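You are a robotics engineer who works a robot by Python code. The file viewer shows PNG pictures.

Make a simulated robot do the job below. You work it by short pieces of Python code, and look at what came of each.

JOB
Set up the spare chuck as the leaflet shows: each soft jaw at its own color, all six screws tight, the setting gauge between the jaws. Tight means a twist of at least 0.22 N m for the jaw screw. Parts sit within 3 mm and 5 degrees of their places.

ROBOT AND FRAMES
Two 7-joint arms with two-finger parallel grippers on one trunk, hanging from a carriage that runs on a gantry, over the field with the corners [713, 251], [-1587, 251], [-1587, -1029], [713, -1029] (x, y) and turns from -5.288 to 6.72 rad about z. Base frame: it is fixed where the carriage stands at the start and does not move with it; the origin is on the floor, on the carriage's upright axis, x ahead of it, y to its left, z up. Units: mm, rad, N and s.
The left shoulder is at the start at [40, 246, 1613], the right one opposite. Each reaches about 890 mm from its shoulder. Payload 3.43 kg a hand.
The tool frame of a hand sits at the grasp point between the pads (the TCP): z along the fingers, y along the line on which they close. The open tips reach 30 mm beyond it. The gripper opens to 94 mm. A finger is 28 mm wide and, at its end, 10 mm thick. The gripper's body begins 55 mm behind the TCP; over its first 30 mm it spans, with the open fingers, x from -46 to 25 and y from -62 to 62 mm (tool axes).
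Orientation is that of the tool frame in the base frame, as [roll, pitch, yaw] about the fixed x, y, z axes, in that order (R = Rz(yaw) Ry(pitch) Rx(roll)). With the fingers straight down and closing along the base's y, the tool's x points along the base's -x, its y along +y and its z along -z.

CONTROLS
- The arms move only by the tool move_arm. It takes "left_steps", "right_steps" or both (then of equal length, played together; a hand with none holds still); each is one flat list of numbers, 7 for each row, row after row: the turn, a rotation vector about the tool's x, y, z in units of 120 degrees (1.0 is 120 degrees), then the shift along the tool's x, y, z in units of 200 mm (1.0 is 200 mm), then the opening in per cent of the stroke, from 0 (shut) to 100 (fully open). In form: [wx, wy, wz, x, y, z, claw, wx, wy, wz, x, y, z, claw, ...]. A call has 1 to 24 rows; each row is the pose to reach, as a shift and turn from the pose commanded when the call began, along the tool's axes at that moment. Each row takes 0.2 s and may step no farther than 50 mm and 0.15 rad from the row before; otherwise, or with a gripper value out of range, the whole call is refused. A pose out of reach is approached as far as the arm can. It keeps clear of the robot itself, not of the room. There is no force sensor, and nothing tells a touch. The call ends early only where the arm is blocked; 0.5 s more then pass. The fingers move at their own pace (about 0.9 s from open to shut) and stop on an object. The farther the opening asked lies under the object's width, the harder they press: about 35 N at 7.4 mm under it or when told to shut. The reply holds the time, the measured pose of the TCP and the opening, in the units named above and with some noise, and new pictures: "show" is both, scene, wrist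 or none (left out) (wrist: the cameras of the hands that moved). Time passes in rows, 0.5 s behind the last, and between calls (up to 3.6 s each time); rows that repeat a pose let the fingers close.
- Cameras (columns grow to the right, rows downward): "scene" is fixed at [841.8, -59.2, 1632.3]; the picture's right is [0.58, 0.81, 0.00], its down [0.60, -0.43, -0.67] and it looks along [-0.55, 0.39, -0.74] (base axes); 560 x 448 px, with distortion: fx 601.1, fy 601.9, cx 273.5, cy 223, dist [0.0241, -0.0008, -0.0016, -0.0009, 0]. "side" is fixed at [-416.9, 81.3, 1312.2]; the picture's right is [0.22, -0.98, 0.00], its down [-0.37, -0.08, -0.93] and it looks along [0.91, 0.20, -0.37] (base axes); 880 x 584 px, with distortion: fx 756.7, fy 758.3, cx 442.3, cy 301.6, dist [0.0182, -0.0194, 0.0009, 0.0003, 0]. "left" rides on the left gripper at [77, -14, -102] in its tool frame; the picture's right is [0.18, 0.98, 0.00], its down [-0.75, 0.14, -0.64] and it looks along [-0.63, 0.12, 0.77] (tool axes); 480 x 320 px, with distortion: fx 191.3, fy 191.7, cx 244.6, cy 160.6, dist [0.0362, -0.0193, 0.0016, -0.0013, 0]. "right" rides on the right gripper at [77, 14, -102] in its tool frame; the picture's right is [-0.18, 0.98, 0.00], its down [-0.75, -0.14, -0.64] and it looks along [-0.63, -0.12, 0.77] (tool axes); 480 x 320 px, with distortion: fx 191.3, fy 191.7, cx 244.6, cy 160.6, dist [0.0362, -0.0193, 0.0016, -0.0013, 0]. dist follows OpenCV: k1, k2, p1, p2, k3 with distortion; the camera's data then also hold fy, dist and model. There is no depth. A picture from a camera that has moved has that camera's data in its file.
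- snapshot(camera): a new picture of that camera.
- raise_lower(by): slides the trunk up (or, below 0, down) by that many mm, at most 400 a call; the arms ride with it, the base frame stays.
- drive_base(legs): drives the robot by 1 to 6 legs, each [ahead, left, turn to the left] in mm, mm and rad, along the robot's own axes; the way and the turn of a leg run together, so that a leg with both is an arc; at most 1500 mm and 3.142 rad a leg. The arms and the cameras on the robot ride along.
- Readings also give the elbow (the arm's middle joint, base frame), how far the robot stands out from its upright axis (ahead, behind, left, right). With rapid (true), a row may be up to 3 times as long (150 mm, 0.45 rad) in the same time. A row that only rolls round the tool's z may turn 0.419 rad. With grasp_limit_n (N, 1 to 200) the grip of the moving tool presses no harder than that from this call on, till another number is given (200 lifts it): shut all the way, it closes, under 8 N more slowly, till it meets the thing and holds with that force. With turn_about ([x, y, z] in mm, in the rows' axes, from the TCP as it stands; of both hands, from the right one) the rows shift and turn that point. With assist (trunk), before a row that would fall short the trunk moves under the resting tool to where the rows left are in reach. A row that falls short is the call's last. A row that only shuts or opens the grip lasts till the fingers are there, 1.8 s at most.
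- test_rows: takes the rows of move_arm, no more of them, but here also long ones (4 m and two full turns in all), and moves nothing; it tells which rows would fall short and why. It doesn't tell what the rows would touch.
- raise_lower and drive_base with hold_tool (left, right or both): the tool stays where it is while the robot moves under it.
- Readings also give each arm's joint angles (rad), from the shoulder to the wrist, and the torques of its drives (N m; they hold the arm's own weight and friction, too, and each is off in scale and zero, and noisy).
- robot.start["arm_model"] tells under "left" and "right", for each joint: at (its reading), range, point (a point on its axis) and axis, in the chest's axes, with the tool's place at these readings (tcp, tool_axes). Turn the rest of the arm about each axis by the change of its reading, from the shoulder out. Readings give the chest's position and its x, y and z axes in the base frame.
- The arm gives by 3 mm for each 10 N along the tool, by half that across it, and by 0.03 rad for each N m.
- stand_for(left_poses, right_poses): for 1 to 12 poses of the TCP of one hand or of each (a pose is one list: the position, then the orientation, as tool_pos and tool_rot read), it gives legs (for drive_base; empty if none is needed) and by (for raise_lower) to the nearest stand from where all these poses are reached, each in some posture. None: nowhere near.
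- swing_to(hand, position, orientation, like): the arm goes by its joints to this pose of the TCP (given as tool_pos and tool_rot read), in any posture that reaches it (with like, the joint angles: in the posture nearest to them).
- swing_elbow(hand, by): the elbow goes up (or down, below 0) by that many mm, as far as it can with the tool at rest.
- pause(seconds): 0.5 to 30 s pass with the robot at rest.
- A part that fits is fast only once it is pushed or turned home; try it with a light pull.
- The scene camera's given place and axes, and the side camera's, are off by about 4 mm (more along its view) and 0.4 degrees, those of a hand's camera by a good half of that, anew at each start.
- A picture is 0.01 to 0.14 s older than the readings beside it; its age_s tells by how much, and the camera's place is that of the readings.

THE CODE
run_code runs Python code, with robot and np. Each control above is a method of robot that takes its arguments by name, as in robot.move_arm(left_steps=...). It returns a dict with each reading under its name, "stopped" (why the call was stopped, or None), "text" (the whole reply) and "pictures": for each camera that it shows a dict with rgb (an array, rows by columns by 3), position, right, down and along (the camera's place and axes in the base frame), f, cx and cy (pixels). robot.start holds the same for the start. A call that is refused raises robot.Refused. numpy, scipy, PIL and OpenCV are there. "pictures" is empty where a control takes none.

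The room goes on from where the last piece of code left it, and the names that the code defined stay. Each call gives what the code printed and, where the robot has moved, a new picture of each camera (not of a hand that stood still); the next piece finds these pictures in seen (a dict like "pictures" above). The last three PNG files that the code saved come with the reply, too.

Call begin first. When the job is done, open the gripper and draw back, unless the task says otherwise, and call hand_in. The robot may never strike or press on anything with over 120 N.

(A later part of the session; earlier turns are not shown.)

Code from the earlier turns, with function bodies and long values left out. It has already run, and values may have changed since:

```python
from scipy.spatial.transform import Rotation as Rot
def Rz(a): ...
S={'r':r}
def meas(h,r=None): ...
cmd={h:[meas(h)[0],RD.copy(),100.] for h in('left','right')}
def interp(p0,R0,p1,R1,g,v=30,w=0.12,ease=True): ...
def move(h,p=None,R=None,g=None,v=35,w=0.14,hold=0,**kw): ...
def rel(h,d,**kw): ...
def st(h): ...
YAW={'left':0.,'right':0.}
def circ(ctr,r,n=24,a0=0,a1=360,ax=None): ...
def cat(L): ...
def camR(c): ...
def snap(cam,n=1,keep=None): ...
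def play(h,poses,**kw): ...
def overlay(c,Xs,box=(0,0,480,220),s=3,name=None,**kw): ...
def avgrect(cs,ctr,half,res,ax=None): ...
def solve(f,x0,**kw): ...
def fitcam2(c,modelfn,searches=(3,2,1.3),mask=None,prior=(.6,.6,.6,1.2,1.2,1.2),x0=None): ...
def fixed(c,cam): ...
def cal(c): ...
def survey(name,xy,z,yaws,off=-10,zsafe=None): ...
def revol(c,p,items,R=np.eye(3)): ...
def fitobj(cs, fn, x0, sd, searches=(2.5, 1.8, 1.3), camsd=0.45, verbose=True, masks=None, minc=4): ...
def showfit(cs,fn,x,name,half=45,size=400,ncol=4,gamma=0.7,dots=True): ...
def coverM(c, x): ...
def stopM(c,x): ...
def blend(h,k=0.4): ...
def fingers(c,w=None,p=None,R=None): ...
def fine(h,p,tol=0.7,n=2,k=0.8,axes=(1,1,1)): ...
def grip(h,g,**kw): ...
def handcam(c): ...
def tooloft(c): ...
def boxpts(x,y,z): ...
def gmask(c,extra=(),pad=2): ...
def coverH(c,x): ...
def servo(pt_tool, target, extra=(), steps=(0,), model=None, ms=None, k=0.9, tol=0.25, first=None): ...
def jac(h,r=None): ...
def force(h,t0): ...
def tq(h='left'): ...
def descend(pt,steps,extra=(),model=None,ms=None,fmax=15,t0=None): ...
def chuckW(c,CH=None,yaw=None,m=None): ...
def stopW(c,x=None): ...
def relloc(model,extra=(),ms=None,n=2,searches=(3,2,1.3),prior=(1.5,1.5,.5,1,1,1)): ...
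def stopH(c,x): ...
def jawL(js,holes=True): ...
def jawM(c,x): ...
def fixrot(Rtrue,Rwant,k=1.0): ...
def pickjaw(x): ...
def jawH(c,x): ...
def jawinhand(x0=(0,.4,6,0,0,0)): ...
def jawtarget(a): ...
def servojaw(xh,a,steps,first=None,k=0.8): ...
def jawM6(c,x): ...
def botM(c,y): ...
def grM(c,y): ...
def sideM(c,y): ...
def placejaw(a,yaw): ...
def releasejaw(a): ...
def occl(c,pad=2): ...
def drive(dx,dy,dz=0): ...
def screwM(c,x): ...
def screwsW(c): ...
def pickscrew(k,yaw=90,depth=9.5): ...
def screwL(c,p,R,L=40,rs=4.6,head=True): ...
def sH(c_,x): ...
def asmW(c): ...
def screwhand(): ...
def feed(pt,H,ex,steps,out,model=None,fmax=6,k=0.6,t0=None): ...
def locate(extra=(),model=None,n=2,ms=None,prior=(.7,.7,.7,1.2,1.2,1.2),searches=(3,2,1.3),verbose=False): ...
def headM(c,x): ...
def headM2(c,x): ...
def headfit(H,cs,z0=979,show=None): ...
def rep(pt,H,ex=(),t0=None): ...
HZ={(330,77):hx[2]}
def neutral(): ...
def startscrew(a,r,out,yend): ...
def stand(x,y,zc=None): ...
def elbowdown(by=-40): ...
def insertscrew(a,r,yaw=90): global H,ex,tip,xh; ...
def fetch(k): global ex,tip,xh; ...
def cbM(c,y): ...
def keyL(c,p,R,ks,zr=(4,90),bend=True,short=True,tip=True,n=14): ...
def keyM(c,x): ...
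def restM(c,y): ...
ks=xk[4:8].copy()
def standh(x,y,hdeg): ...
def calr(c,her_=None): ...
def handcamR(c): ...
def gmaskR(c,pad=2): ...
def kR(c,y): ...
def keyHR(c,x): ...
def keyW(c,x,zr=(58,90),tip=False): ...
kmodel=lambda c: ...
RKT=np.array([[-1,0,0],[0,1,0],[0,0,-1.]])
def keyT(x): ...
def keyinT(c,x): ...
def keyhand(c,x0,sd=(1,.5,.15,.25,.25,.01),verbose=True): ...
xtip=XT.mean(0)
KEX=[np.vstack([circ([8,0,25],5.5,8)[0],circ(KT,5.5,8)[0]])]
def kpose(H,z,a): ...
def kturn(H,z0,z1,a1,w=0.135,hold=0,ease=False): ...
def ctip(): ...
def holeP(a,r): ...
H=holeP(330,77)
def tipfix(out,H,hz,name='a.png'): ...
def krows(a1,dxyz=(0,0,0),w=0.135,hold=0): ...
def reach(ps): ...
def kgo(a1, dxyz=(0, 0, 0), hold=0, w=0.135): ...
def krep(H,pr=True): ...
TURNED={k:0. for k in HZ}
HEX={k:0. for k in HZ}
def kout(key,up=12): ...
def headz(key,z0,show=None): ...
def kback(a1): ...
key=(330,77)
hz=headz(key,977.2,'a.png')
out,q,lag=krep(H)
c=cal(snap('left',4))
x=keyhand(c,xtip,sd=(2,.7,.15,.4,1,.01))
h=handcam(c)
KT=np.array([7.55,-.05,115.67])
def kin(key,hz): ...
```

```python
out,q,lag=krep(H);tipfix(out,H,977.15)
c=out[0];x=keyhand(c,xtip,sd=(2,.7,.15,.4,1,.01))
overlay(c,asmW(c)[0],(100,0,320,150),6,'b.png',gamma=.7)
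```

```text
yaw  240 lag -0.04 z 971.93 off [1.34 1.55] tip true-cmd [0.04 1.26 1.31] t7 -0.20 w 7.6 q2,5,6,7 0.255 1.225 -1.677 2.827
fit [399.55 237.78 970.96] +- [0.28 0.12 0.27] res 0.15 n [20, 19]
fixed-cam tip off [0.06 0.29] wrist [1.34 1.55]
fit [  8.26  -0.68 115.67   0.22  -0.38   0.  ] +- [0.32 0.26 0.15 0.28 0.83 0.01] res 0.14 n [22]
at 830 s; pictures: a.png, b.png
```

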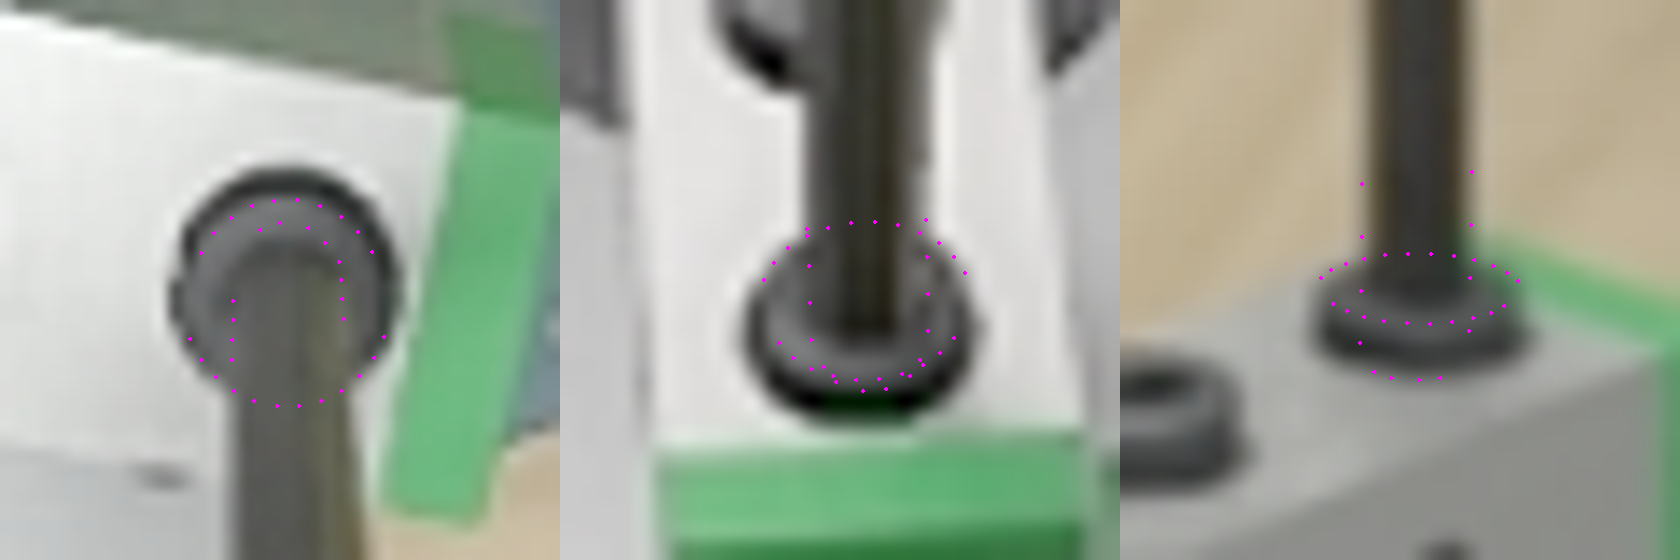

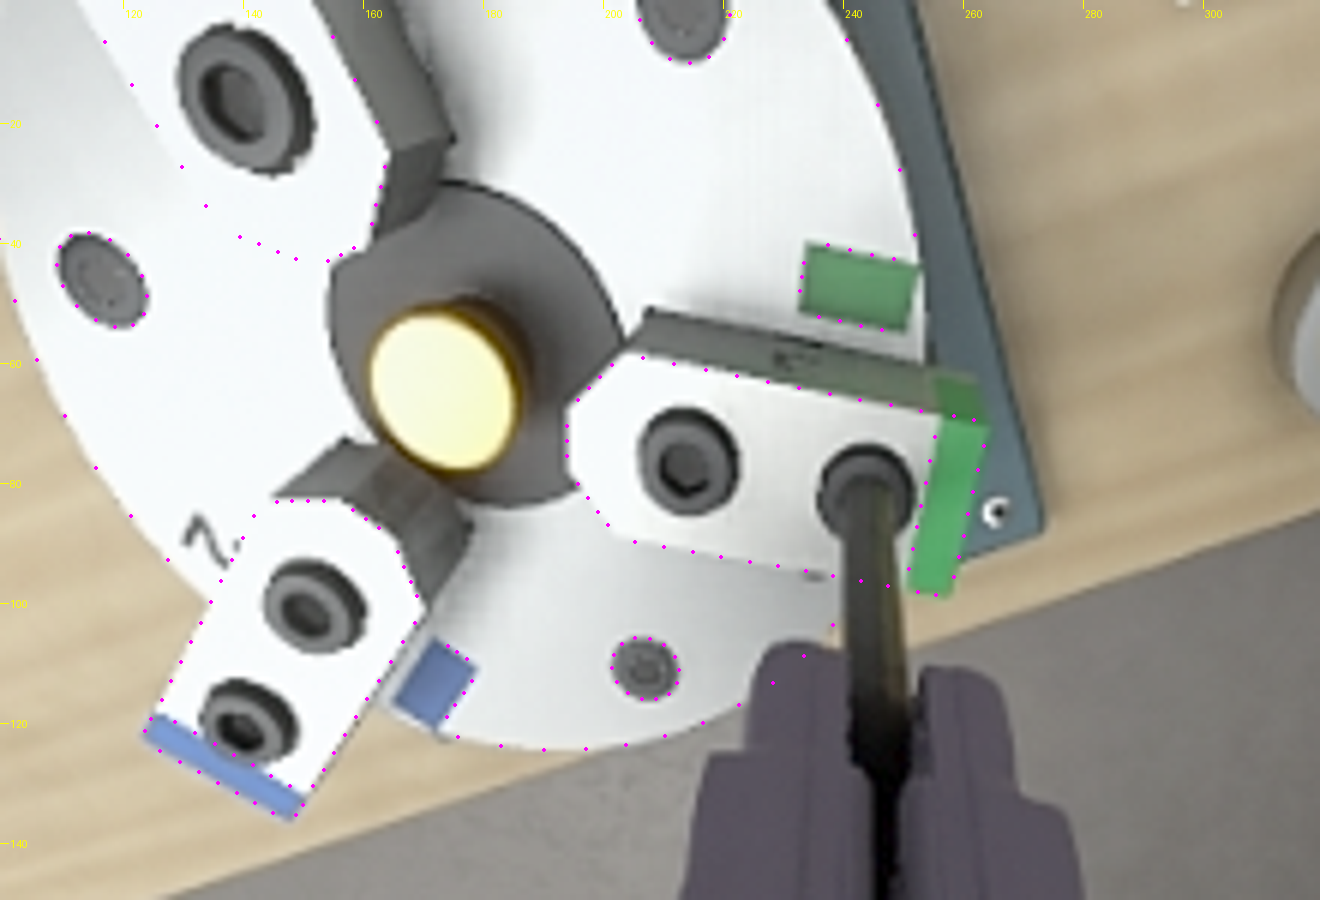

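```python
PIV=np.array([7.6,0,20.])
def keyR():
    d=KT-PIV;d/=np.linalg.norm(d);return Rot.from_rotvec(np.cross([0,0,1],d)).as_matrix()@RKT
def kcal(out,zr=(8,45),show=None):
    global KT,KEX
    cS,cD=cal(snap('scene',3)),cal(snap('side',3));p,R=out[1],out[2];K0=KT.copy()
    def fn(c,x):
        t=np.r_[x[:2],K0[2]];d=t-PIV;d/=np.linalg.norm(d)
        return keyL(c,p+R@t,R@Rot.from_rotvec(np.cross([0,0,1],d)).as_matrix()@RKT,ks,zr=zr,bend=False,short=False,tip=False,n=10)
    x,cc=fitobj([cS,cD],fn,[K0[0],-.05],[1.2,.25],camsd=.15,masks=[None,None],minc=8,searches=(2,1.3),verbose=False)
    KT=np.r_[x[:2],K0[2]];KEX=[np.vstack([circ([8,0,25],5.5,8)[0],circ(KT,5.5,8)[0]])]
    print('KT',K0[:2],'->',KT[:2])
    if show: showfit(cc,fn,x,show,35,500,2,gamma=.6)
rel('left',[0,0,1.6],hold=1);out,q,lag=krep(H);kcal(out,show='a.png');krep(H)
def kstroke(key,hz,aend,step=30,depth=4.4,tlim=.12,pr=True):
    # turns down to aend; hz is the head's top at the start. Returns why it ended and the degrees turned
    H=holeP(*key);done=0;out,q,lag=krep(H,False);bias=q-ctip();why='end'
    while YAW['left']>aend+.01:
        d=min(step,YAW['left']-aend);zt=hz-(done+d)/240-depth
        bias=.6*bias+.4*(q-ctip());c=ctip()
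        corr=np.r_[np.clip(.35*(H[:2]-q[:2]),-.4,.4),np.clip(zt-bias[2]-c[2],-.6,.5)]
        if not kgo(YAW['left']-d,corr): why='reach';break
        done+=d;TURNED[key]+=d;t7=tq()[6];out,q,lag=krep(H,pr)
        if t7<-.17-tlim or t7>-.17+tlim+.05: why='torque';break
    HZ[key]=hz-done/240
    return why,done
print(kstroke(key,977.15,-180))
```

```text
yaw  240 lag -0.04 z 972.21 off [1.01 1.54] tip true-cmd [-0.29  1.25 -0.01] t7 -0.19 w 7.6 q2,5,6,7 0.255 1.225 -1.674 2.827
KT [ 7.55 -0.05] -> [ 5.82 -0.03]
yaw  240 lag -0.04 z 972.22 off [0.17 0.03] tip true-cmd [-0.29  1.25 -0.  ] t7 -0.19 w 7.6 q2,5,6,7 0.255 1.225 -1.674 2.827
yaw  210 lag -0.20 z 972.55 off [-0.28 -0.31] tip true-cmd [-0.69  0.92 -0.1 ] t7 -0.16 w 7.6 q2,5,6,7 0.229 1.03 -1.649 2.412
yaw  180 lag  0.06 z 972.64 off [-0.48 -0.29] tip true-cmd [-0.98  0.83  0.08] t7 -0.20 w 7.6 q2,5,6,7 0.211 0.827 -1.641 2.032
yaw  150 lag -0.05 z 972.32 off [-0.24 -0.17] tip true-cmd [-0.91  0.85 -0.06] t7 -0.14 w 7.6 q2,5,6,7 0.178 0.613 -1.63 1.632
yaw  120 lag  0.05 z 972.52 off [ 0.49 -0.62] tip true-cmd [-0.26  0.34  0.25] t7 -0.20 w 7.6 q2,5,6,7 0.14 0.398 -1.623 1.241
yaw   90 lag  0.13 z 972.16 off [ 0.15 -0.5 ] tip true-cmd [-0.44  0.25  0.12] t7 -0.18 w 7.6 q2,5,6,7 0.113 0.183 -1.62 0.869
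yaw   60 lag  0.12 z 972.25 off [ 0.29 -0.38] tip true-cmd [-0.24  0.19  0.34] t7 -0.16 w 7.6 q2,5,6,7 0.08 -0.031 -1.621 0.494
yaw   30 lag  0.14 z 972.01 off [-0.1  -0.19] tip true-cmd [-0.53  0.25  0.33] t7 -0.16 w 7.6 q2,5,6,7 0.052 -0.246 -1.627 0.127
yaw    0 lag  0.16 z 971.95 off [-0.11 -0.55] tip true-cmd [-0.58 -0.18  0.45] t7 -0.13 w 7.6 q2,5,6,7 0.019 -0.463 -1.627 -0.244
yaw  -30 lag -0.13 z 971.97 off [-0.15  0.46] tip true-cmd [-0.65  0.64  0.68] t7 -0.19 w 7.6 q2,5,6,7 -0.017 -0.681 -1.634 -0.623
yaw  -60 lag -0.05 z 971.14 off [-0.24  0.17] tip true-cmd [-0.79  0.51  0.11] t7 -0.14 w 7.6 q2,5,6,7 -0.061 -0.935 -1.651 -0.969
yaw  -90 lag  0.02 z 970.81 off [-0.45 -0.11] tip true-cmd [-1.09  0.29 -0.24] t7 -0.17 w 7.6 q2,5,6,7 -0.105 -1.143 -1.669 -1.354
yaw -120 lag  0.02 z 971.31 off [0.02 0.03] tip true-cmd [-0.78  0.39  0.16] t7 -0.14 w 7.6 q2,5,6,7 -0.126 -1.208 -1.681 -1.848
yaw -150 lag  0.21 z 971.40 off [0.27 0.04] tip true-cmd [-0.52  0.41  0.39] t7 -0.15 w 7.6 q2,5,6,7 -0.122 -1.194 -1.676 -2.384
yaw -180 lag  0.16 z 970.78 off [0.11 0.08] tip true-cmd [-0.58  0.47  0.01] t7 -0.14 w 7.6 q2,5,6,7 -0.14 -1.216 -1.688 -2.911
('end', 420)
at 847 s; pictures: scene, left, side, a.png
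```

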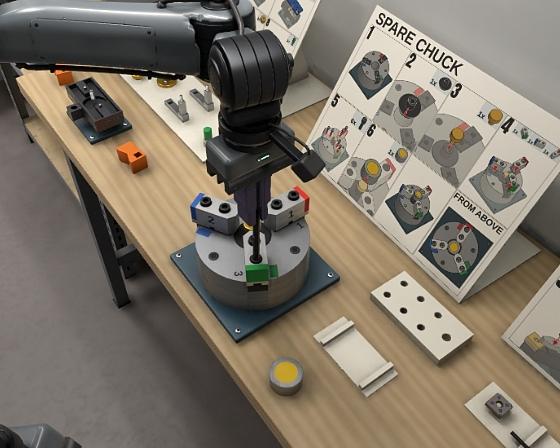

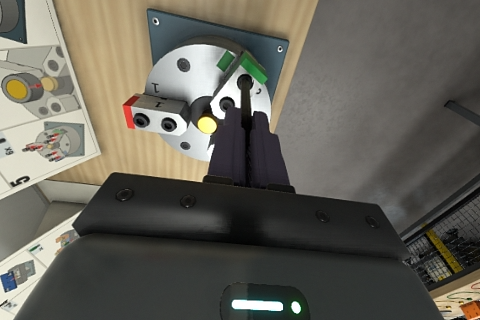

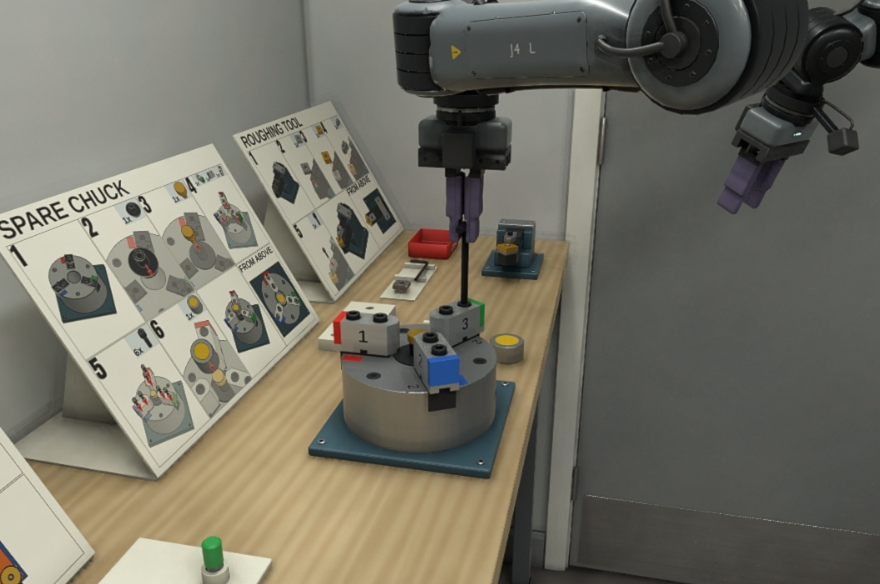

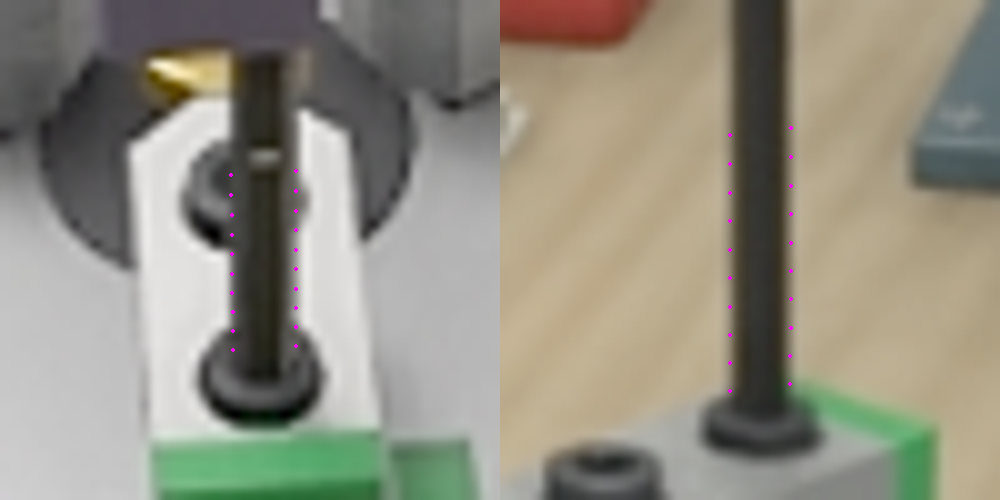

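```python
def kin(key,hz):
    H=holeP(*key);out=locate(KEX,asmW);tipw=lambda o:o[1]+o[2]@KT
    for z in(hz+5,hz+2.8,hz+1.5):
        q=tipw(out)
        if q[2]<z+.3 and z>hz+2: continue
        rel('left',np.r_[.65*(H[:2]-q[:2]),np.clip(z-q[2],-12,0)],v=4,hold=1);out=locate(KEX,asmW)
        if z==hz+2.8: kcal(out)
    q=tipw(out);free=q-ctip();log=[];tries=0
    for i in range(30):
        q=tipw(out);dep=hz-q[2];give=(q-ctip())[2]-free[2];e=H[:2]-q[:2]
        log.append('%.1f/%.1f(%.1f,%.1f)'%(dep,give,-e[0],-e[1]))
        if dep>3.6: break
        if give>1.3:
            tries+=1
            if tries>7: print(log);raise RuntimeError('key does not enter')
            cen=np.r_[H[:2]-free[:2],ctip()[2]+(give-1.2)];R0=cmd['left'][1];rad=min(.5+.25*tries,1.3);aw=min(2.*tries,9);ps=[]
            for j in range(1,13):
                t=j*np.pi/3;s=np.sin(np.pi*j/12);R=Rz(aw*np.sin(j*np.pi/6))@R0
                ps.append((cen+rad*s*np.array([np.cos(t),np.sin(t),0])-R@KT,R,0))
            play('left',ps)
        else: rel('left',np.r_[np.clip(.5*e,-.6,.6) if dep<1.2 else np.clip(.3*e,-.3,.3),-1.2],v=4,hold=1)
        out=locate(KEX,asmW)
    else: print(log);raise RuntimeError('no bottom')
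    print('in:',' '.join(log),'tries',tries)
    return dep
def kre(key,amax=240):
    out=kout(key);hz=HZ[key]
    a=amax-((amax-(HEX[key]-.7))%60)
    if amax-a>59.5: a+=60
    assert kback(a);kin(key,hz)
def kstroke(key,hz,aend,step=30,depth=4.4,tlim=.12,pr=False):
    H=holeP(*key);done=0;out,q,lag=krep(H,False);bias=q-ctip();why='end';log=[]
    while YAW['left']>aend+.01:
        s=step(hz-done/240) if callable(step) else step
        d=min(s,YAW['left']-aend);zt=hz-(done+d)/240-depth
        bias=.6*bias+.4*(q-ctip());c=ctip();k=.35*min(1,d/20)
        corr=np.r_[np.clip(k*(H[:2]-q[:2]),-.4,.4),np.clip(zt-bias[2]-c[2],-.6,.5)]
        if not kgo(YAW['left']-d,corr): why='reach';break
        done+=d;TURNED[key]+=d;t7=tq()[6];out,q,lag=krep(H,pr);log.append((YAW['left'],t7,lag,np.linalg.norm(q[:2]-H[:2]),hz-done/240-q[2]))
        if t7<-.17-tlim or t7>-.17+tlim+.05: why='torque';break
    HZ[key]=hz-done/240;L=np.array(log)
    if len(L): print('t7',L[:,1].tolist());print('max off %.1f depth %.1f..%.1f last lag %.2f'%(L[:,3].max(),L[:,4].min(),L[:,4].max(),L[-1,2]))
    print(key,why,'turned',done,'total',TURNED[key],'head %.2f'%HZ[key],'yaw',YAW['left'])
    return why
kre(key)
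why=kstroke(key,HZ[key],-180,step=lambda z:15 if z>974.6 else 8)
```

```text
KT [ 5.82 -0.03] -> [ 4.85 -0.09]
in: -1.5/0.0(-0.6,-0.2) -0.3/0.0(-0.6,-0.4) 1.2/-0.3(-0.3,-0.0) 2.2/-0.0(-0.3,-0.1) 3.0/0.4(-0.4,-0.0) 4.6/-0.1(-0.3,0.4) tries 0
t7 [-0.19, -0.17, -0.16, -0.16, -0.13, -0.17, -0.16, -0.16, -0.16, -0.17, -0.17, -0.18, -0.17, -0.14, -0.16, -0.17, -0.16, -0.14, -0.13, -0.19, -0.17, -0.18, -0.12, -0.19, -0.13, -0.16, -0.24, -0.22, -0.32]
max off 0.8 depth 3.5..5.0 last lag 0.13
(330, 77) torque turned 323 total 1133.0 head 974.05 yaw -83.0
at 888 s; pictures: scene, left, side
```

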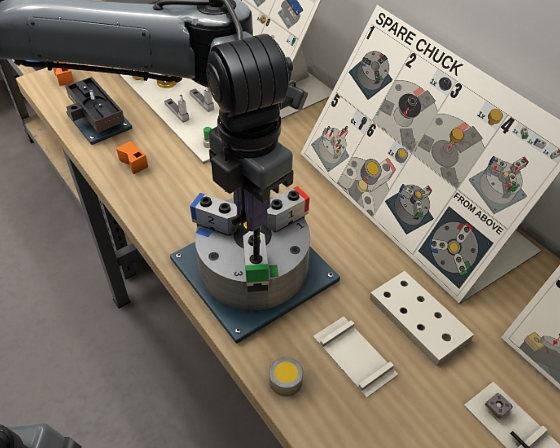

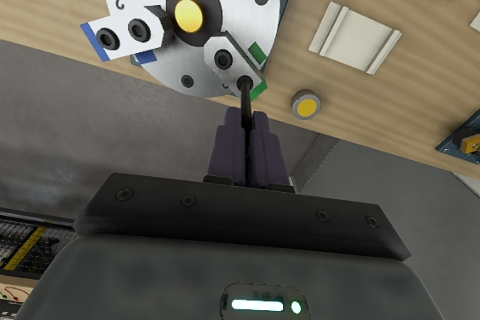

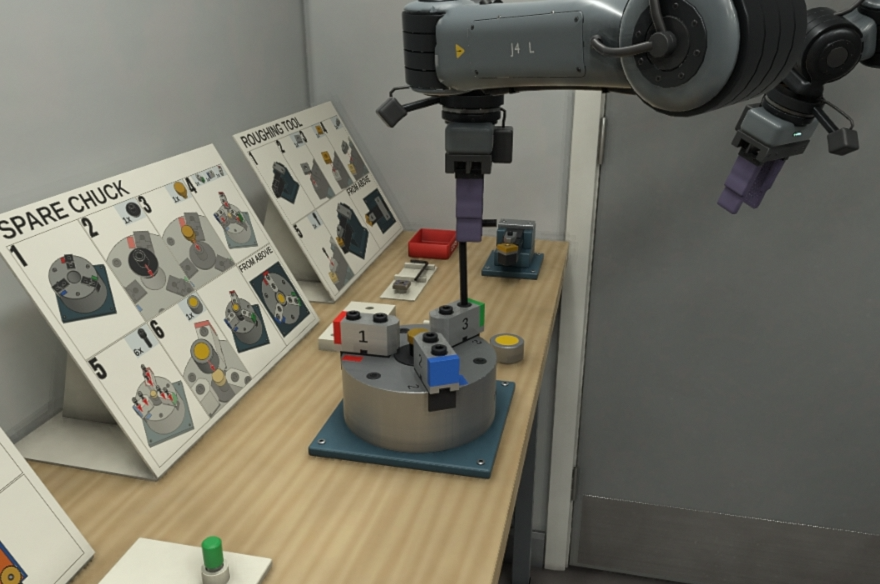

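```python
def t7avg(n=2):
    v=[tq()[6]]
    for i in range(n): S['r']=robot.pause(seconds=.5);v.append(tq()[6])
    return np.array(v)
for i in range(20):
    assert kgo(YAW['left']-3,hold=1);TURNED[key]+=3;v=t7avg(1);out,q,lag=krep(H);print('   ',v)
    if v.mean()<-.53: break
```

```text
yaw  -86 lag  0.33 z 969.61 off [-1.1  -0.23] tip true-cmd [-1.74 -0.3   0.04] t7 -0.30 w 7.6 q2,5,6,7 -0.11 -1.136 -1.67 -1.295
    [-0.35 -0.3 ]
yaw  -89 lag  0.17 z 969.69 off [-1.   -0.07] tip true-cmd [-1.63 -0.13  0.12] t7 -0.28 w 7.6 q2,5,6,7 -0.108 -1.157 -1.67 -1.328
    [-0.31 -0.28]
yaw  -92 lag  0.41 z 969.53 off [-0.9  -0.13] tip true-cmd [-1.53 -0.2  -0.03] t7 -0.29 w 7.6 q2,5,6,7 -0.117 -1.173 -1.679 -1.368
    [-0.31 -0.29]
yaw  -95 lag  0.22 z 969.52 off [-0.81  0.  ] tip true-cmd [-1.44 -0.06 -0.05] t7 -0.36 w 7.6 q2,5,6,7 -0.124 -1.197 -1.676 -1.415
    [-0.29 -0.36]
yaw  -98 lag  0.53 z 969.71 off [-1.16 -0.14] tip true-cmd [-1.79 -0.2   0.14] t7 -0.28 w 7.7 q2,5,6,7 -0.113 -1.171 -1.672 -1.473
    [-0.39 -0.28]
yaw -101 lag  0.26 z 969.84 off [-0.94 -0.  ] tip true-cmd [-1.58 -0.07  0.27] t7 -0.38 w 7.7 q2,5,6,7 -0.124 -1.196 -1.674 -1.525
    [-0.42 -0.38]
yaw -104 lag  0.28 z 969.48 off [-2.1  -0.05] tip true-cmd [-2.73 -0.12 -0.08] t7 -0.42 w 7.7 q2,5,6,7 -0.12 -1.215 -1.674 -1.555
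    [-0.44 -0.42]
yaw -107 lag  0.47 z 969.54 off [-1.88  0.01] tip true-cmd [-2.52 -0.06 -0.02] t7 -0.38 w 7.7 q2,5,6,7 -0.129 -1.234 -1.677 -1.599
    [-0.4  -0.38]
yaw -110 lag  0.28 z 969.44 off [-1.8   0.09] tip true-cmd [-2.43  0.03 -0.12] t7 -0.35 w 7.7 q2,5,6,7 -0.112 -1.185 -1.674 -1.672
    [-0.37 -0.35]
yaw -113 lag  0.26 z 969.46 off [-2.11  0.21] tip true-cmd [-2.75  0.14 -0.11] t7 -0.43 w 7.6 q2,5,6,7 -0.113 -1.206 -1.674 -1.71
    [-0.41 -0.43]
yaw -116 lag  0.31 z 969.56 off [-2.45  0.23] tip true-cmd [-3.08  0.17 -0.01] t7 -0.46 w 7.6 q2,5,6,7 -0.115 -1.196 -1.677 -1.775
    [-0.46 -0.46]
yaw -119 lag  0.41 z 969.48 off [-2.    0.15] tip true-cmd [-2.64  0.09 -0.09] t7 -0.48 w 7.7 q2,5,6,7 -0.122 -1.216 -1.676 -1.819
    [-0.46 -0.48]
yaw -122 lag  0.46 z 969.60 off [-2.21  0.07] tip true-cmd [-2.84  0.    0.04] t7 -0.49 w 7.7 q2,5,6,7 -0.127 -1.208 -1.677 -1.883
    [-0.45 -0.49]
yaw -125 lag  0.49 z 969.58 off [-1.94  0.18] tip true-cmd [-2.58  0.11  0.01] t7 -0.47 w 8.2 q2,5,6,7 -0.112 -1.178 -1.665 -1.946
    [-0.51 -0.47]
yaw -128 lag  0.57 z 969.41 off [-2.41  0.29] tip true-cmd [-3.04  0.22 -0.16] t7 -0.48 w 8.2 q2,5,6,7 -0.117 -1.197 -1.674 -1.983
    [-0.48 -0.48]
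yaw -131 lag  0.64 z 969.57 off [-2.02  0.21] tip true-cmd [-2.65  0.14  0.  ] t7 -0.52 w 8.2 q2,5,6,7 -0.11 -1.164 -1.665 -2.058
    [-0.52 -0.52]
yaw -134 lag  0.61 z 969.73 off [-1.86  0.35] tip true-cmd [-2.5   0.28  0.17] t7 -0.54 w 8.3 q2,5,6,7 -0.11 -1.185 -1.667 -2.093
    [-0.59 -0.54]
at 906 s; pictures: scene, left, side
```

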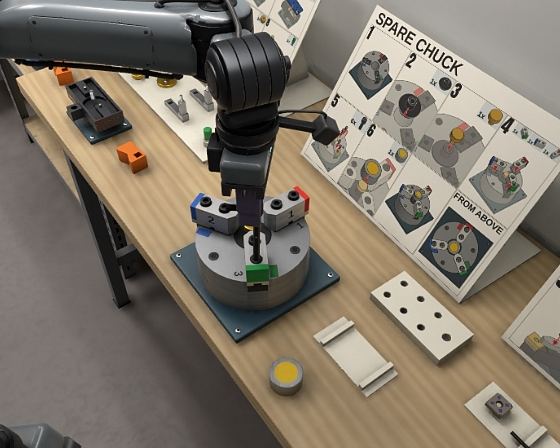

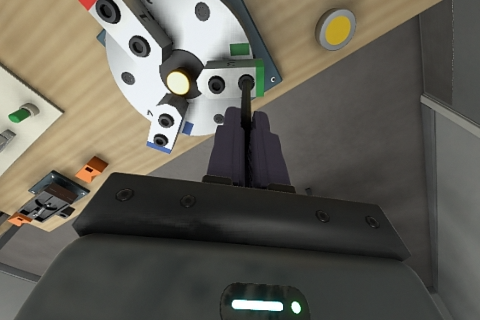

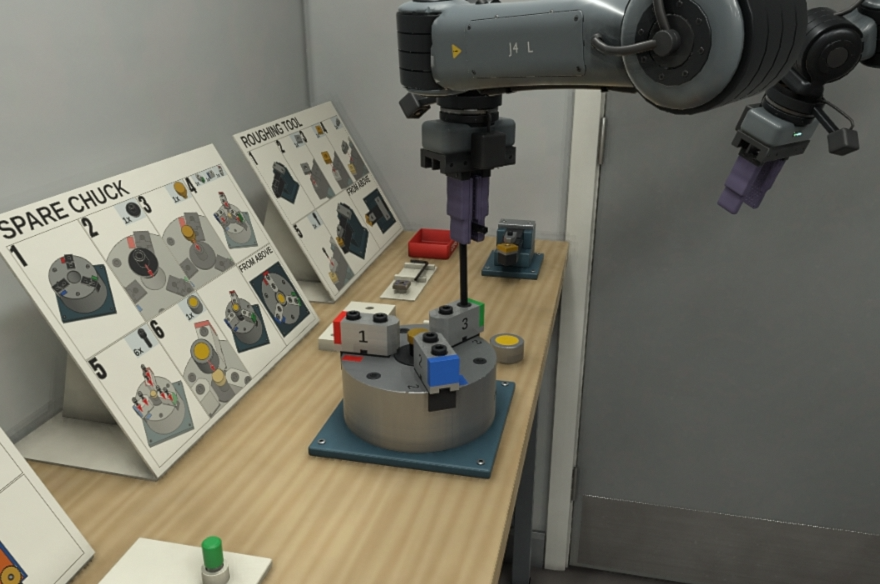

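```python
key=(330,77);H=holeP(*key)
print(t7avg(2))
for i in range(3):
    kgo(YAW['left']+1.2,hold=1);krep(H)
    if tq()[6]>-.22: break
```

```text
[-0.54 -0.52 -0.56]
yaw -133 lag  0.23 z 969.58 off [-2.09  0.47] tip true-cmd [-2.73  0.4   0.01] t7 -0.40 w 8.2 q2,5,6,7 -0.108 -1.176 -1.67 -2.082
yaw -132 lag  0.08 z 969.88 off [-1.45  0.92] tip true-cmd [-2.09  0.86  0.31] t7 -0.42 w 8.2 q2,5,6,7 -0.103 -1.171 -1.662 -2.065
yaw -130 lag  0.11 z 969.76 off [-0.91  0.64] tip true-cmd [-1.55  0.58  0.2 ] t7 -0.26 w 7.8 q2,5,6,7 -0.11 -1.164 -1.663 -2.056
at 909 s; pictures: scene, left, side
```

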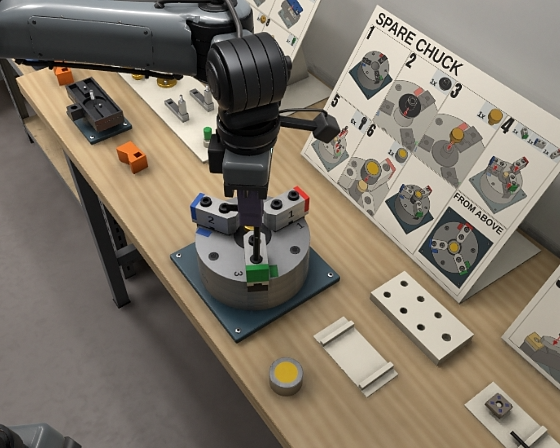

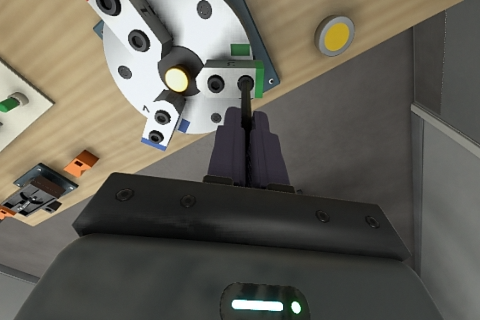

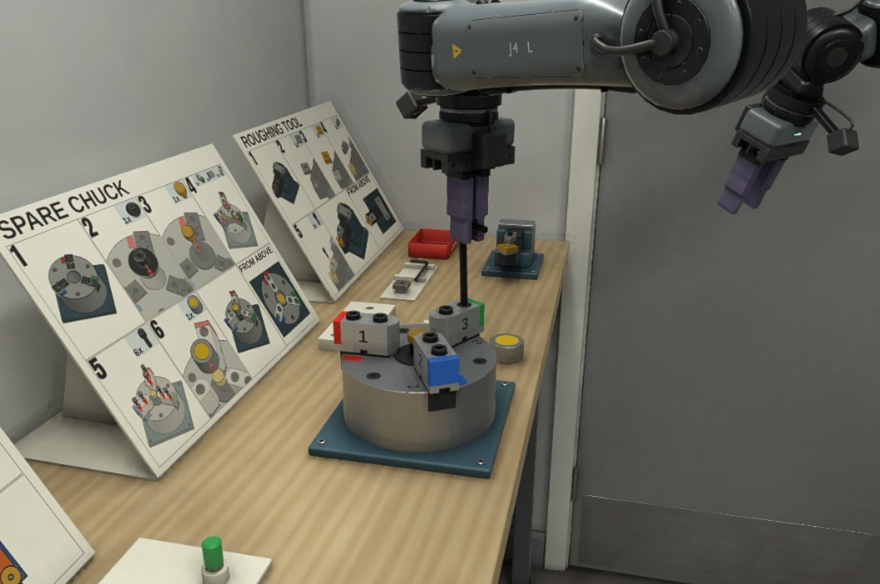

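```python
kgo(YAW['left']+1.2,hold=1);krep(H)
out=kout(key)
print(YAW,HEX[key]);krep(H);kcal(out,show='a.png');print(S['r']['left_gripper_width'],t7avg(1))
```

```text
yaw -129 lag -0.06 z 970.33 off [-0.99  0.48] tip true-cmd [-1.63  0.42  0.76] t7 -0.18 w 7.7 q2,5,6,7 -0.106 -1.157 -1.665 -2.042
{'left': np.float64(-127.70000000000005), 'right': np.float64(49.94270422048692)} 51.49999999999994
yaw -128 lag -0.02 z 981.87 off [-0.45  0.15] tip true-cmd [-1.09  0.08  0.31] t7 -0.08 w 7.7 q2,5,6,7 -0.161 -1.15 -1.709 -2.073
KT [ 4.85 -0.09] -> [4.72 0.12]
7.7 [-0.08 -0.14]
at 912 s; pictures: scene, left, side, a.png
```

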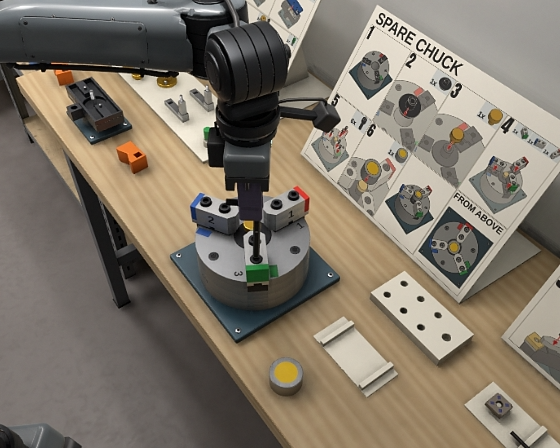

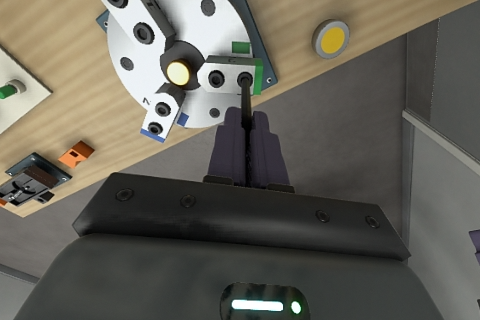

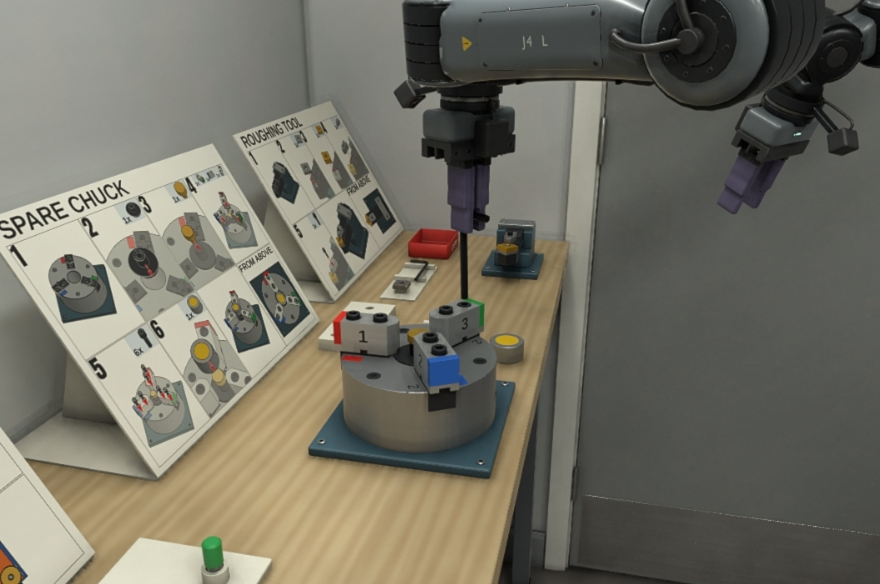

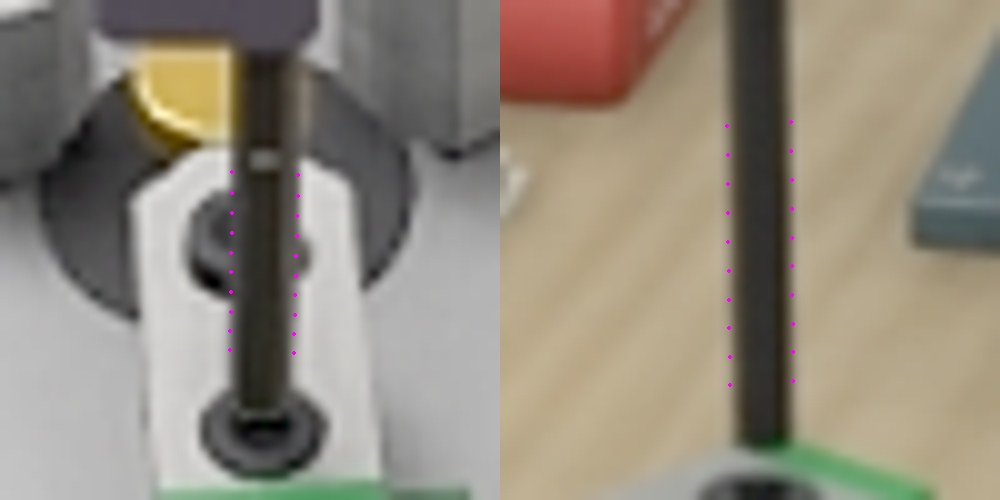

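```python
move('left',*kpose(H,990,YAW['left']),v=6)
key=(330,45);H=holeP(*key)
move('left',*kpose(H,990,YAW['left']),v=12)
print(kback(240),YAW)
out,q,lag=krep(H)
print(kin(key,HZ[key]))
```

```text
True {'left': np.float64(240.0), 'right': np.float64(49.94270422048692)}
yaw  240 lag  0.01 z 989.77 off [-0.94  0.26] tip true-cmd [-0.94  0.26 -0.23] t7 -0.14 w 7.7 q2,5,6,7 0.34 1.246 -1.744 2.798
KT [4.72 0.12] -> [4.92 0.12]
in: -2.0/0.0(-0.2,0.2) -0.8/-0.1(-0.4,-0.0) 0.5/-0.1(-0.5,0.4) 1.8/-0.3(-0.0,0.1) 2.9/-0.2(-0.0,0.0) 3.1/0.9(-0.0,0.1) 4.9/0.3(-0.0,0.1) tries 0
4.878731052952048
at 931 s; pictures: scene, left, side
```

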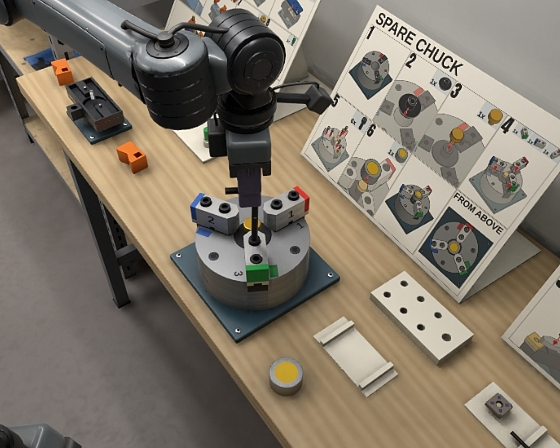

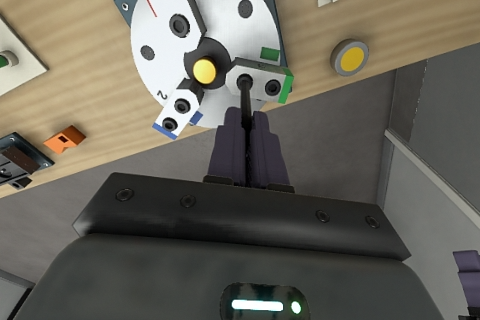

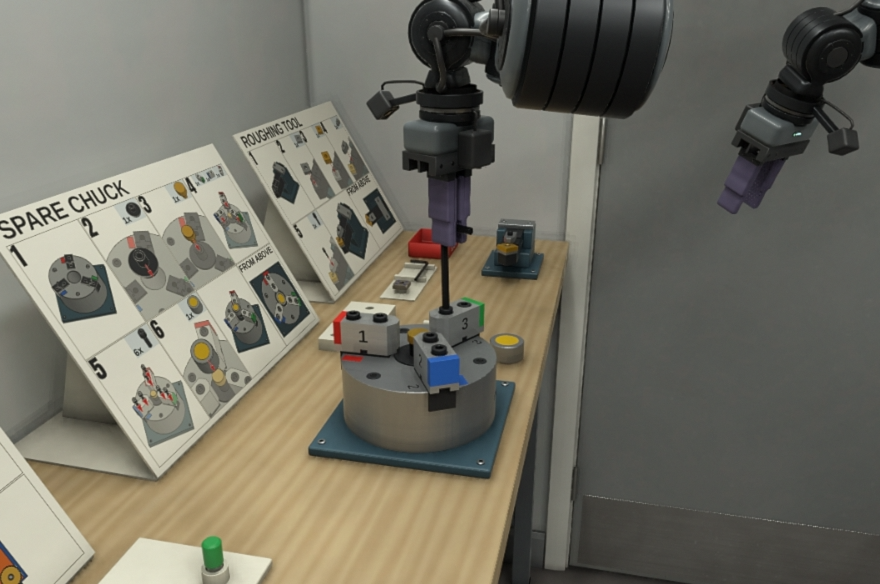

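```python
why=kstroke(key,HZ[key],-180)
if why!='torque':
    kre(key);why=kstroke(key,HZ[key],-180)
```

```text
t7 [-0.12, -0.19, -0.12, -0.16, -0.16, -0.1, -0.1, -0.1, -0.16, -0.17, -0.15, -0.16, -0.17, -0.18]
max off 0.9 depth 3.6..5.1 last lag 0.16
(330, 45) end turned 420 total 420.0 head 977.03 yaw -180.0
STOPPED None t: 949.5
left_tool_pos: [368.1, 254.6, 1092.6]
left_tool_rot: [3.137, 0.002, 0.025]
left_gripper_width: 7.7
left_joint angles: [-0.269, -0.211, 0.262, 1.923, -1.26, -1.702, -3.016]
left_joint torques: [4.74, -1.53, -1.67, 7.72, -0.05, 0.1, -0.13]
left_elbow: [175.3, 3.7, 1293.1]
left hand out of reach, approached as far as the arm can: row 2 (row 2: the arm would meet the robot's body; short by 5.0 mm and 0.0 rad)
right_tool_pos: [624.8, -94.9, 1082.0]
right_tool_rot: [3.14, 0.352, -2.273]
right_gripper_width: 37.8
right_joint angles: [-0.197, 1.005, -1.134, 2.185, 0.351, -1.063, 1.005]
right_joint torques: [1.1, 7.32, 2.01, 7.32, 0.41, 0.16, 0.03]
right_elbow: [719.3, -435.6, 1419.2]
left joints allow a turn about the tool's z of: [0.0, -6.283]
trunk travel left (down, up): [-775.0, 6.0]
robot x, y, heading: [327.4, -102.8, 0.847]
stands out: [386.0, 94.0, 324.0, 592.0]
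chest position: [324.6, -103.4, 1622.1]
chest axes: [[0.6617, 0.7498, 0.0], [-0.7498, 0.6617, 0.0], [0.0, 0.0, 1.0]]
Traceback (most recent call last):
  File "code86", line 6, in kout
    rel('left',[0,0,up*.5],v=3);rel('left',[0,0,up*.5],v=4,hold=1)
                                ~~~^^^^^^^^^^^^^^^^^^^^^^^^^^^^^^^
  File "code5", line 45, in rel
    def rel(h,d,**kw): return move(h,cmd[h][0]+np.array(d,float),**kw)
                              ~~~~^^^^^^^^^^^^^^^^^^^^^^^^^^^^^^^^^^^^
  File "code5", line 44, in move
    return play(h,ps,**kw)
  File "code12", line 12, in play
    print('STOPPED',r['stopped'],r['text']); resync(h); raise RuntimeError('stopped')
                                                        ^^^^^^^^^^^^^^^^^^^^^^^^^^^^^
RuntimeError: stopped
at 950 s; pictures: scene, left, side
```

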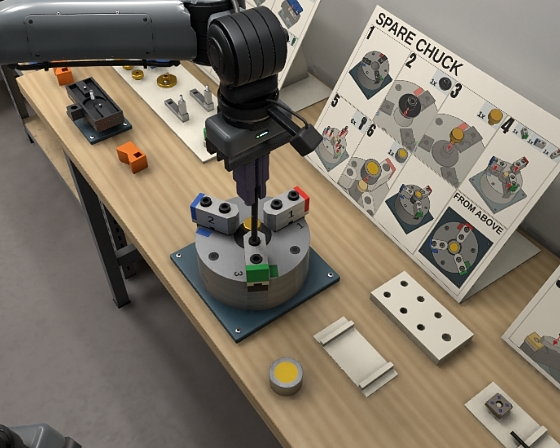

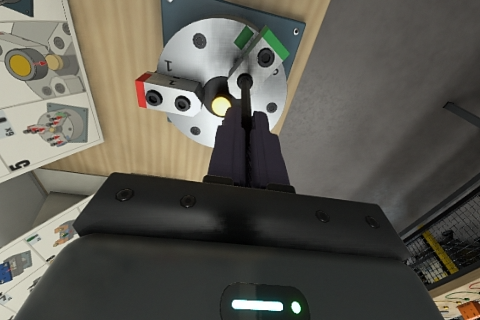

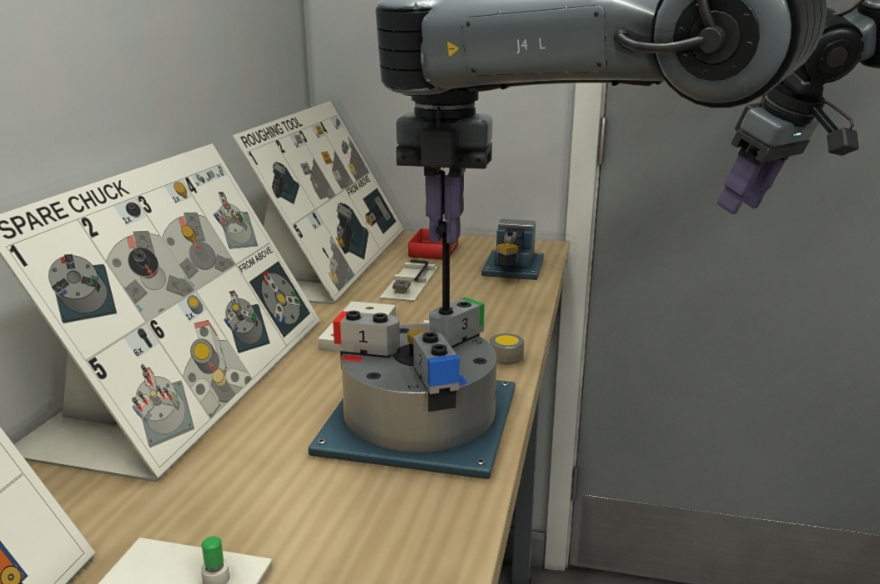

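```python
print(cmd['left'],YAW,HEX[key]);krep(H)
```

```text
[array([ 368.1,  254.6, 1092.6]), array([[ 1.  ,  0.03, -0.  ],
       [ 0.02, -1.  , -0.  ],
       [-0.  ,  0.  , -1.  ]]), 0] {'left': np.float64(-178.5), 'right': np.float64(49.94270422048692)} 0.6999999999999886
yaw -178 lag -0.04 z 977.36 off [0.63 0.54] tip true-cmd [-0.4  -0.05  0.43] t7 -0.13 w 7.7 q2,5,6,7 -0.211 -1.26 -1.702 -3.016
at 950 s; pictures: none, as the robot has not moved
```

```python
drive(0,0,5.0)
krep(H)
cmd['left'][1]=meas('left')[1].copy()
p_,R_=kpose(H,ctip()[2]+0.5,-178.5)
ps=interp(cmd['left'][0],cmd['left'][1],p_,R_,0,4,.1)
print(reach(ps))
ps=krows(-120,(0,0,1));print(reach(ps))
```

```text
[327.4, -102.8, 0.847] [325.4, -103.2, 1627.4] [-780.0, 1.0]
yaw -178 lag -0.05 z 981.87 off [-0.14  0.95] tip true-cmd [ 0.13 -0.43  0.35] t7 -0.19 w 7.7 q2,5,6,7 -0.216 -1.258 -1.705 -3.026
True
True
at 950 s; pictures: scene, right, left, side
```

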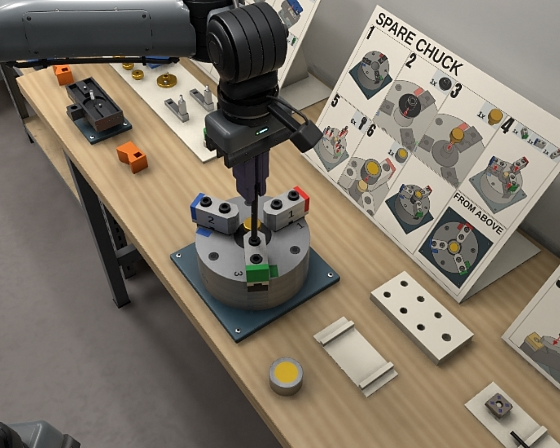

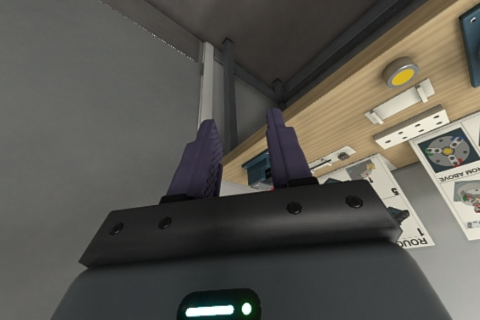

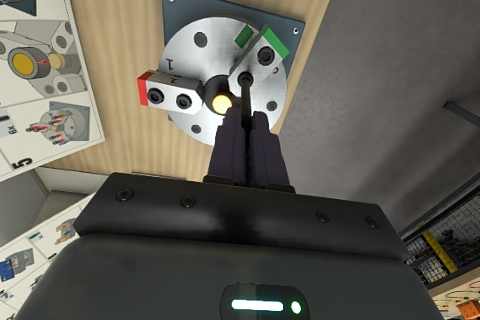

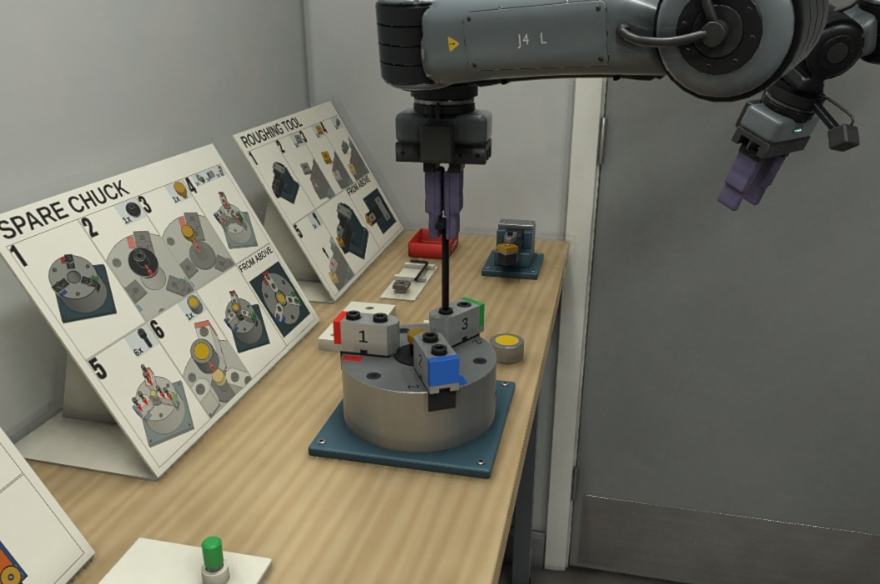

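```python
play('left',interp(cmd['left'][0],cmd['left'][1],p_,R_,0,4,.1))
assert kgo(-90,(0,0,2))
move('left',*kpose(H,988,YAW['left']),v=4)
assert kback(240);kin(key,HZ[key])
why=kstroke(key,HZ[key],-120)
```

```text
KT [4.92 0.12] -> [4.21 0.08]
in: -1.7/0.0(0.3,0.1) -1.1/0.6(-0.1,-0.4) -1.0/1.7(0.2,-0.3) -0.5/0.7(-0.3,-0.2) 1.0/0.4(-0.1,-0.1) 2.9/-0.3(-0.3,-0.1) 4.2/-0.4(-0.2,-0.2) tries 1
t7 [-0.18, -0.17, -0.1, -0.18, -0.13, -0.17, -0.19, -0.16, -0.11, -0.19, -0.12, -0.12]
max off 1.1 depth 3.7..4.8 last lag -0.00
(330, 45) end turned 360 total 780.0 head 975.53 yaw -120
at 987 s; pictures: scene, left, side
```

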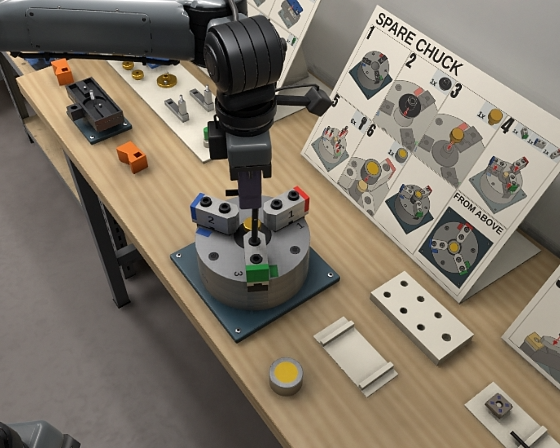

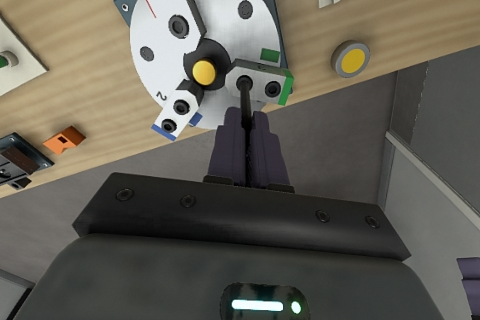

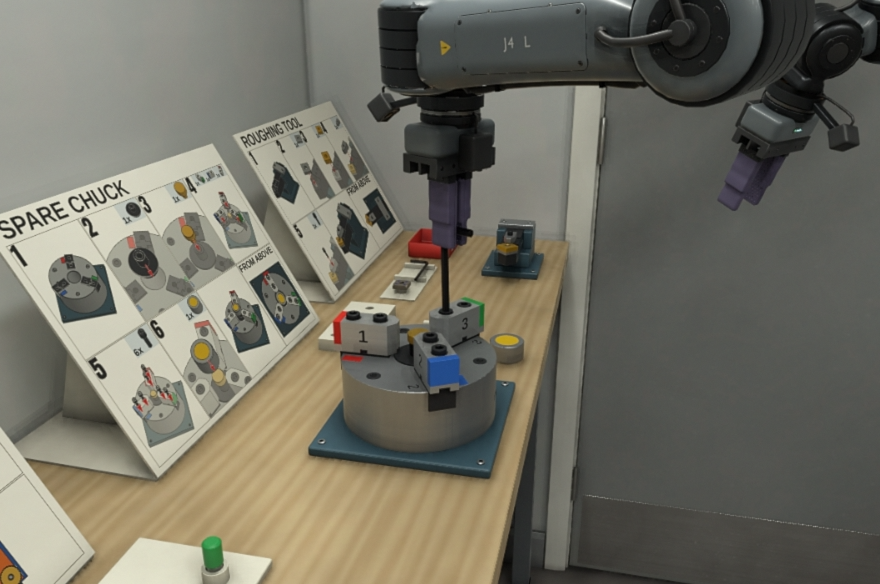

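```python
def kstraight(key,goal=7.6):
    global KT
    H=holeP(*key);out,q,lag=krep(H,False);kcal(out)
    for it in range(3):
        need=goal-KT[0]
        if need<.6: break
        p,R=out[1],out[2];tp=R.T@(np.r_[H[:2],(p+R@KT)[2]]-p)   # socket centre in the tool frame
        sh=goal+.7-tp[0]
        rel('left',-cmd['left'][1][:,0]*np.clip(sh,0,3.5),v=1.5,hold=2)
        out=locate(KEX,asmW);p,R=out[1],out[2];tp=R.T@(np.r_[H[:2],(p+R@KT)[2]]-p)
        KT=np.r_[tp[0]-.3,KT[1:]];kcal(out);print('socket in tool',tp)
    out,q,lag=krep(H)
    rel('left',np.r_[.8*(H[:2]-q[:2]),0],v=2,hold=1);krep(H)
kstraight(key)
```

```text
KT [4.21 0.08] -> [ 4.36 -0.13]
KT [ 6.92 -0.13] -> [6.91 0.01]
socket in tool [  7.22   0.6  115.69]
KT [8.54 0.01] -> [ 8.72 -0.1 ]
socket in tool [  8.84   0.09 115.68]
yaw -120 lag  0.01 z 971.73 off [-0.23 -0.01] tip true-cmd [-0.33 -0.64  1.61] t7 -0.19 w 7.7 q2,5,6,7 -0.106 -1.222 -1.635 -1.899
yaw -120 lag  0.04 z 970.84 off [-0.27  0.05] tip true-cmd [-0.56 -0.59  0.73] t7 -0.19 w 7.7 q2,5,6,7 -0.106 -1.222 -1.634 -1.899
at 989 s; pictures: scene, left, side
```

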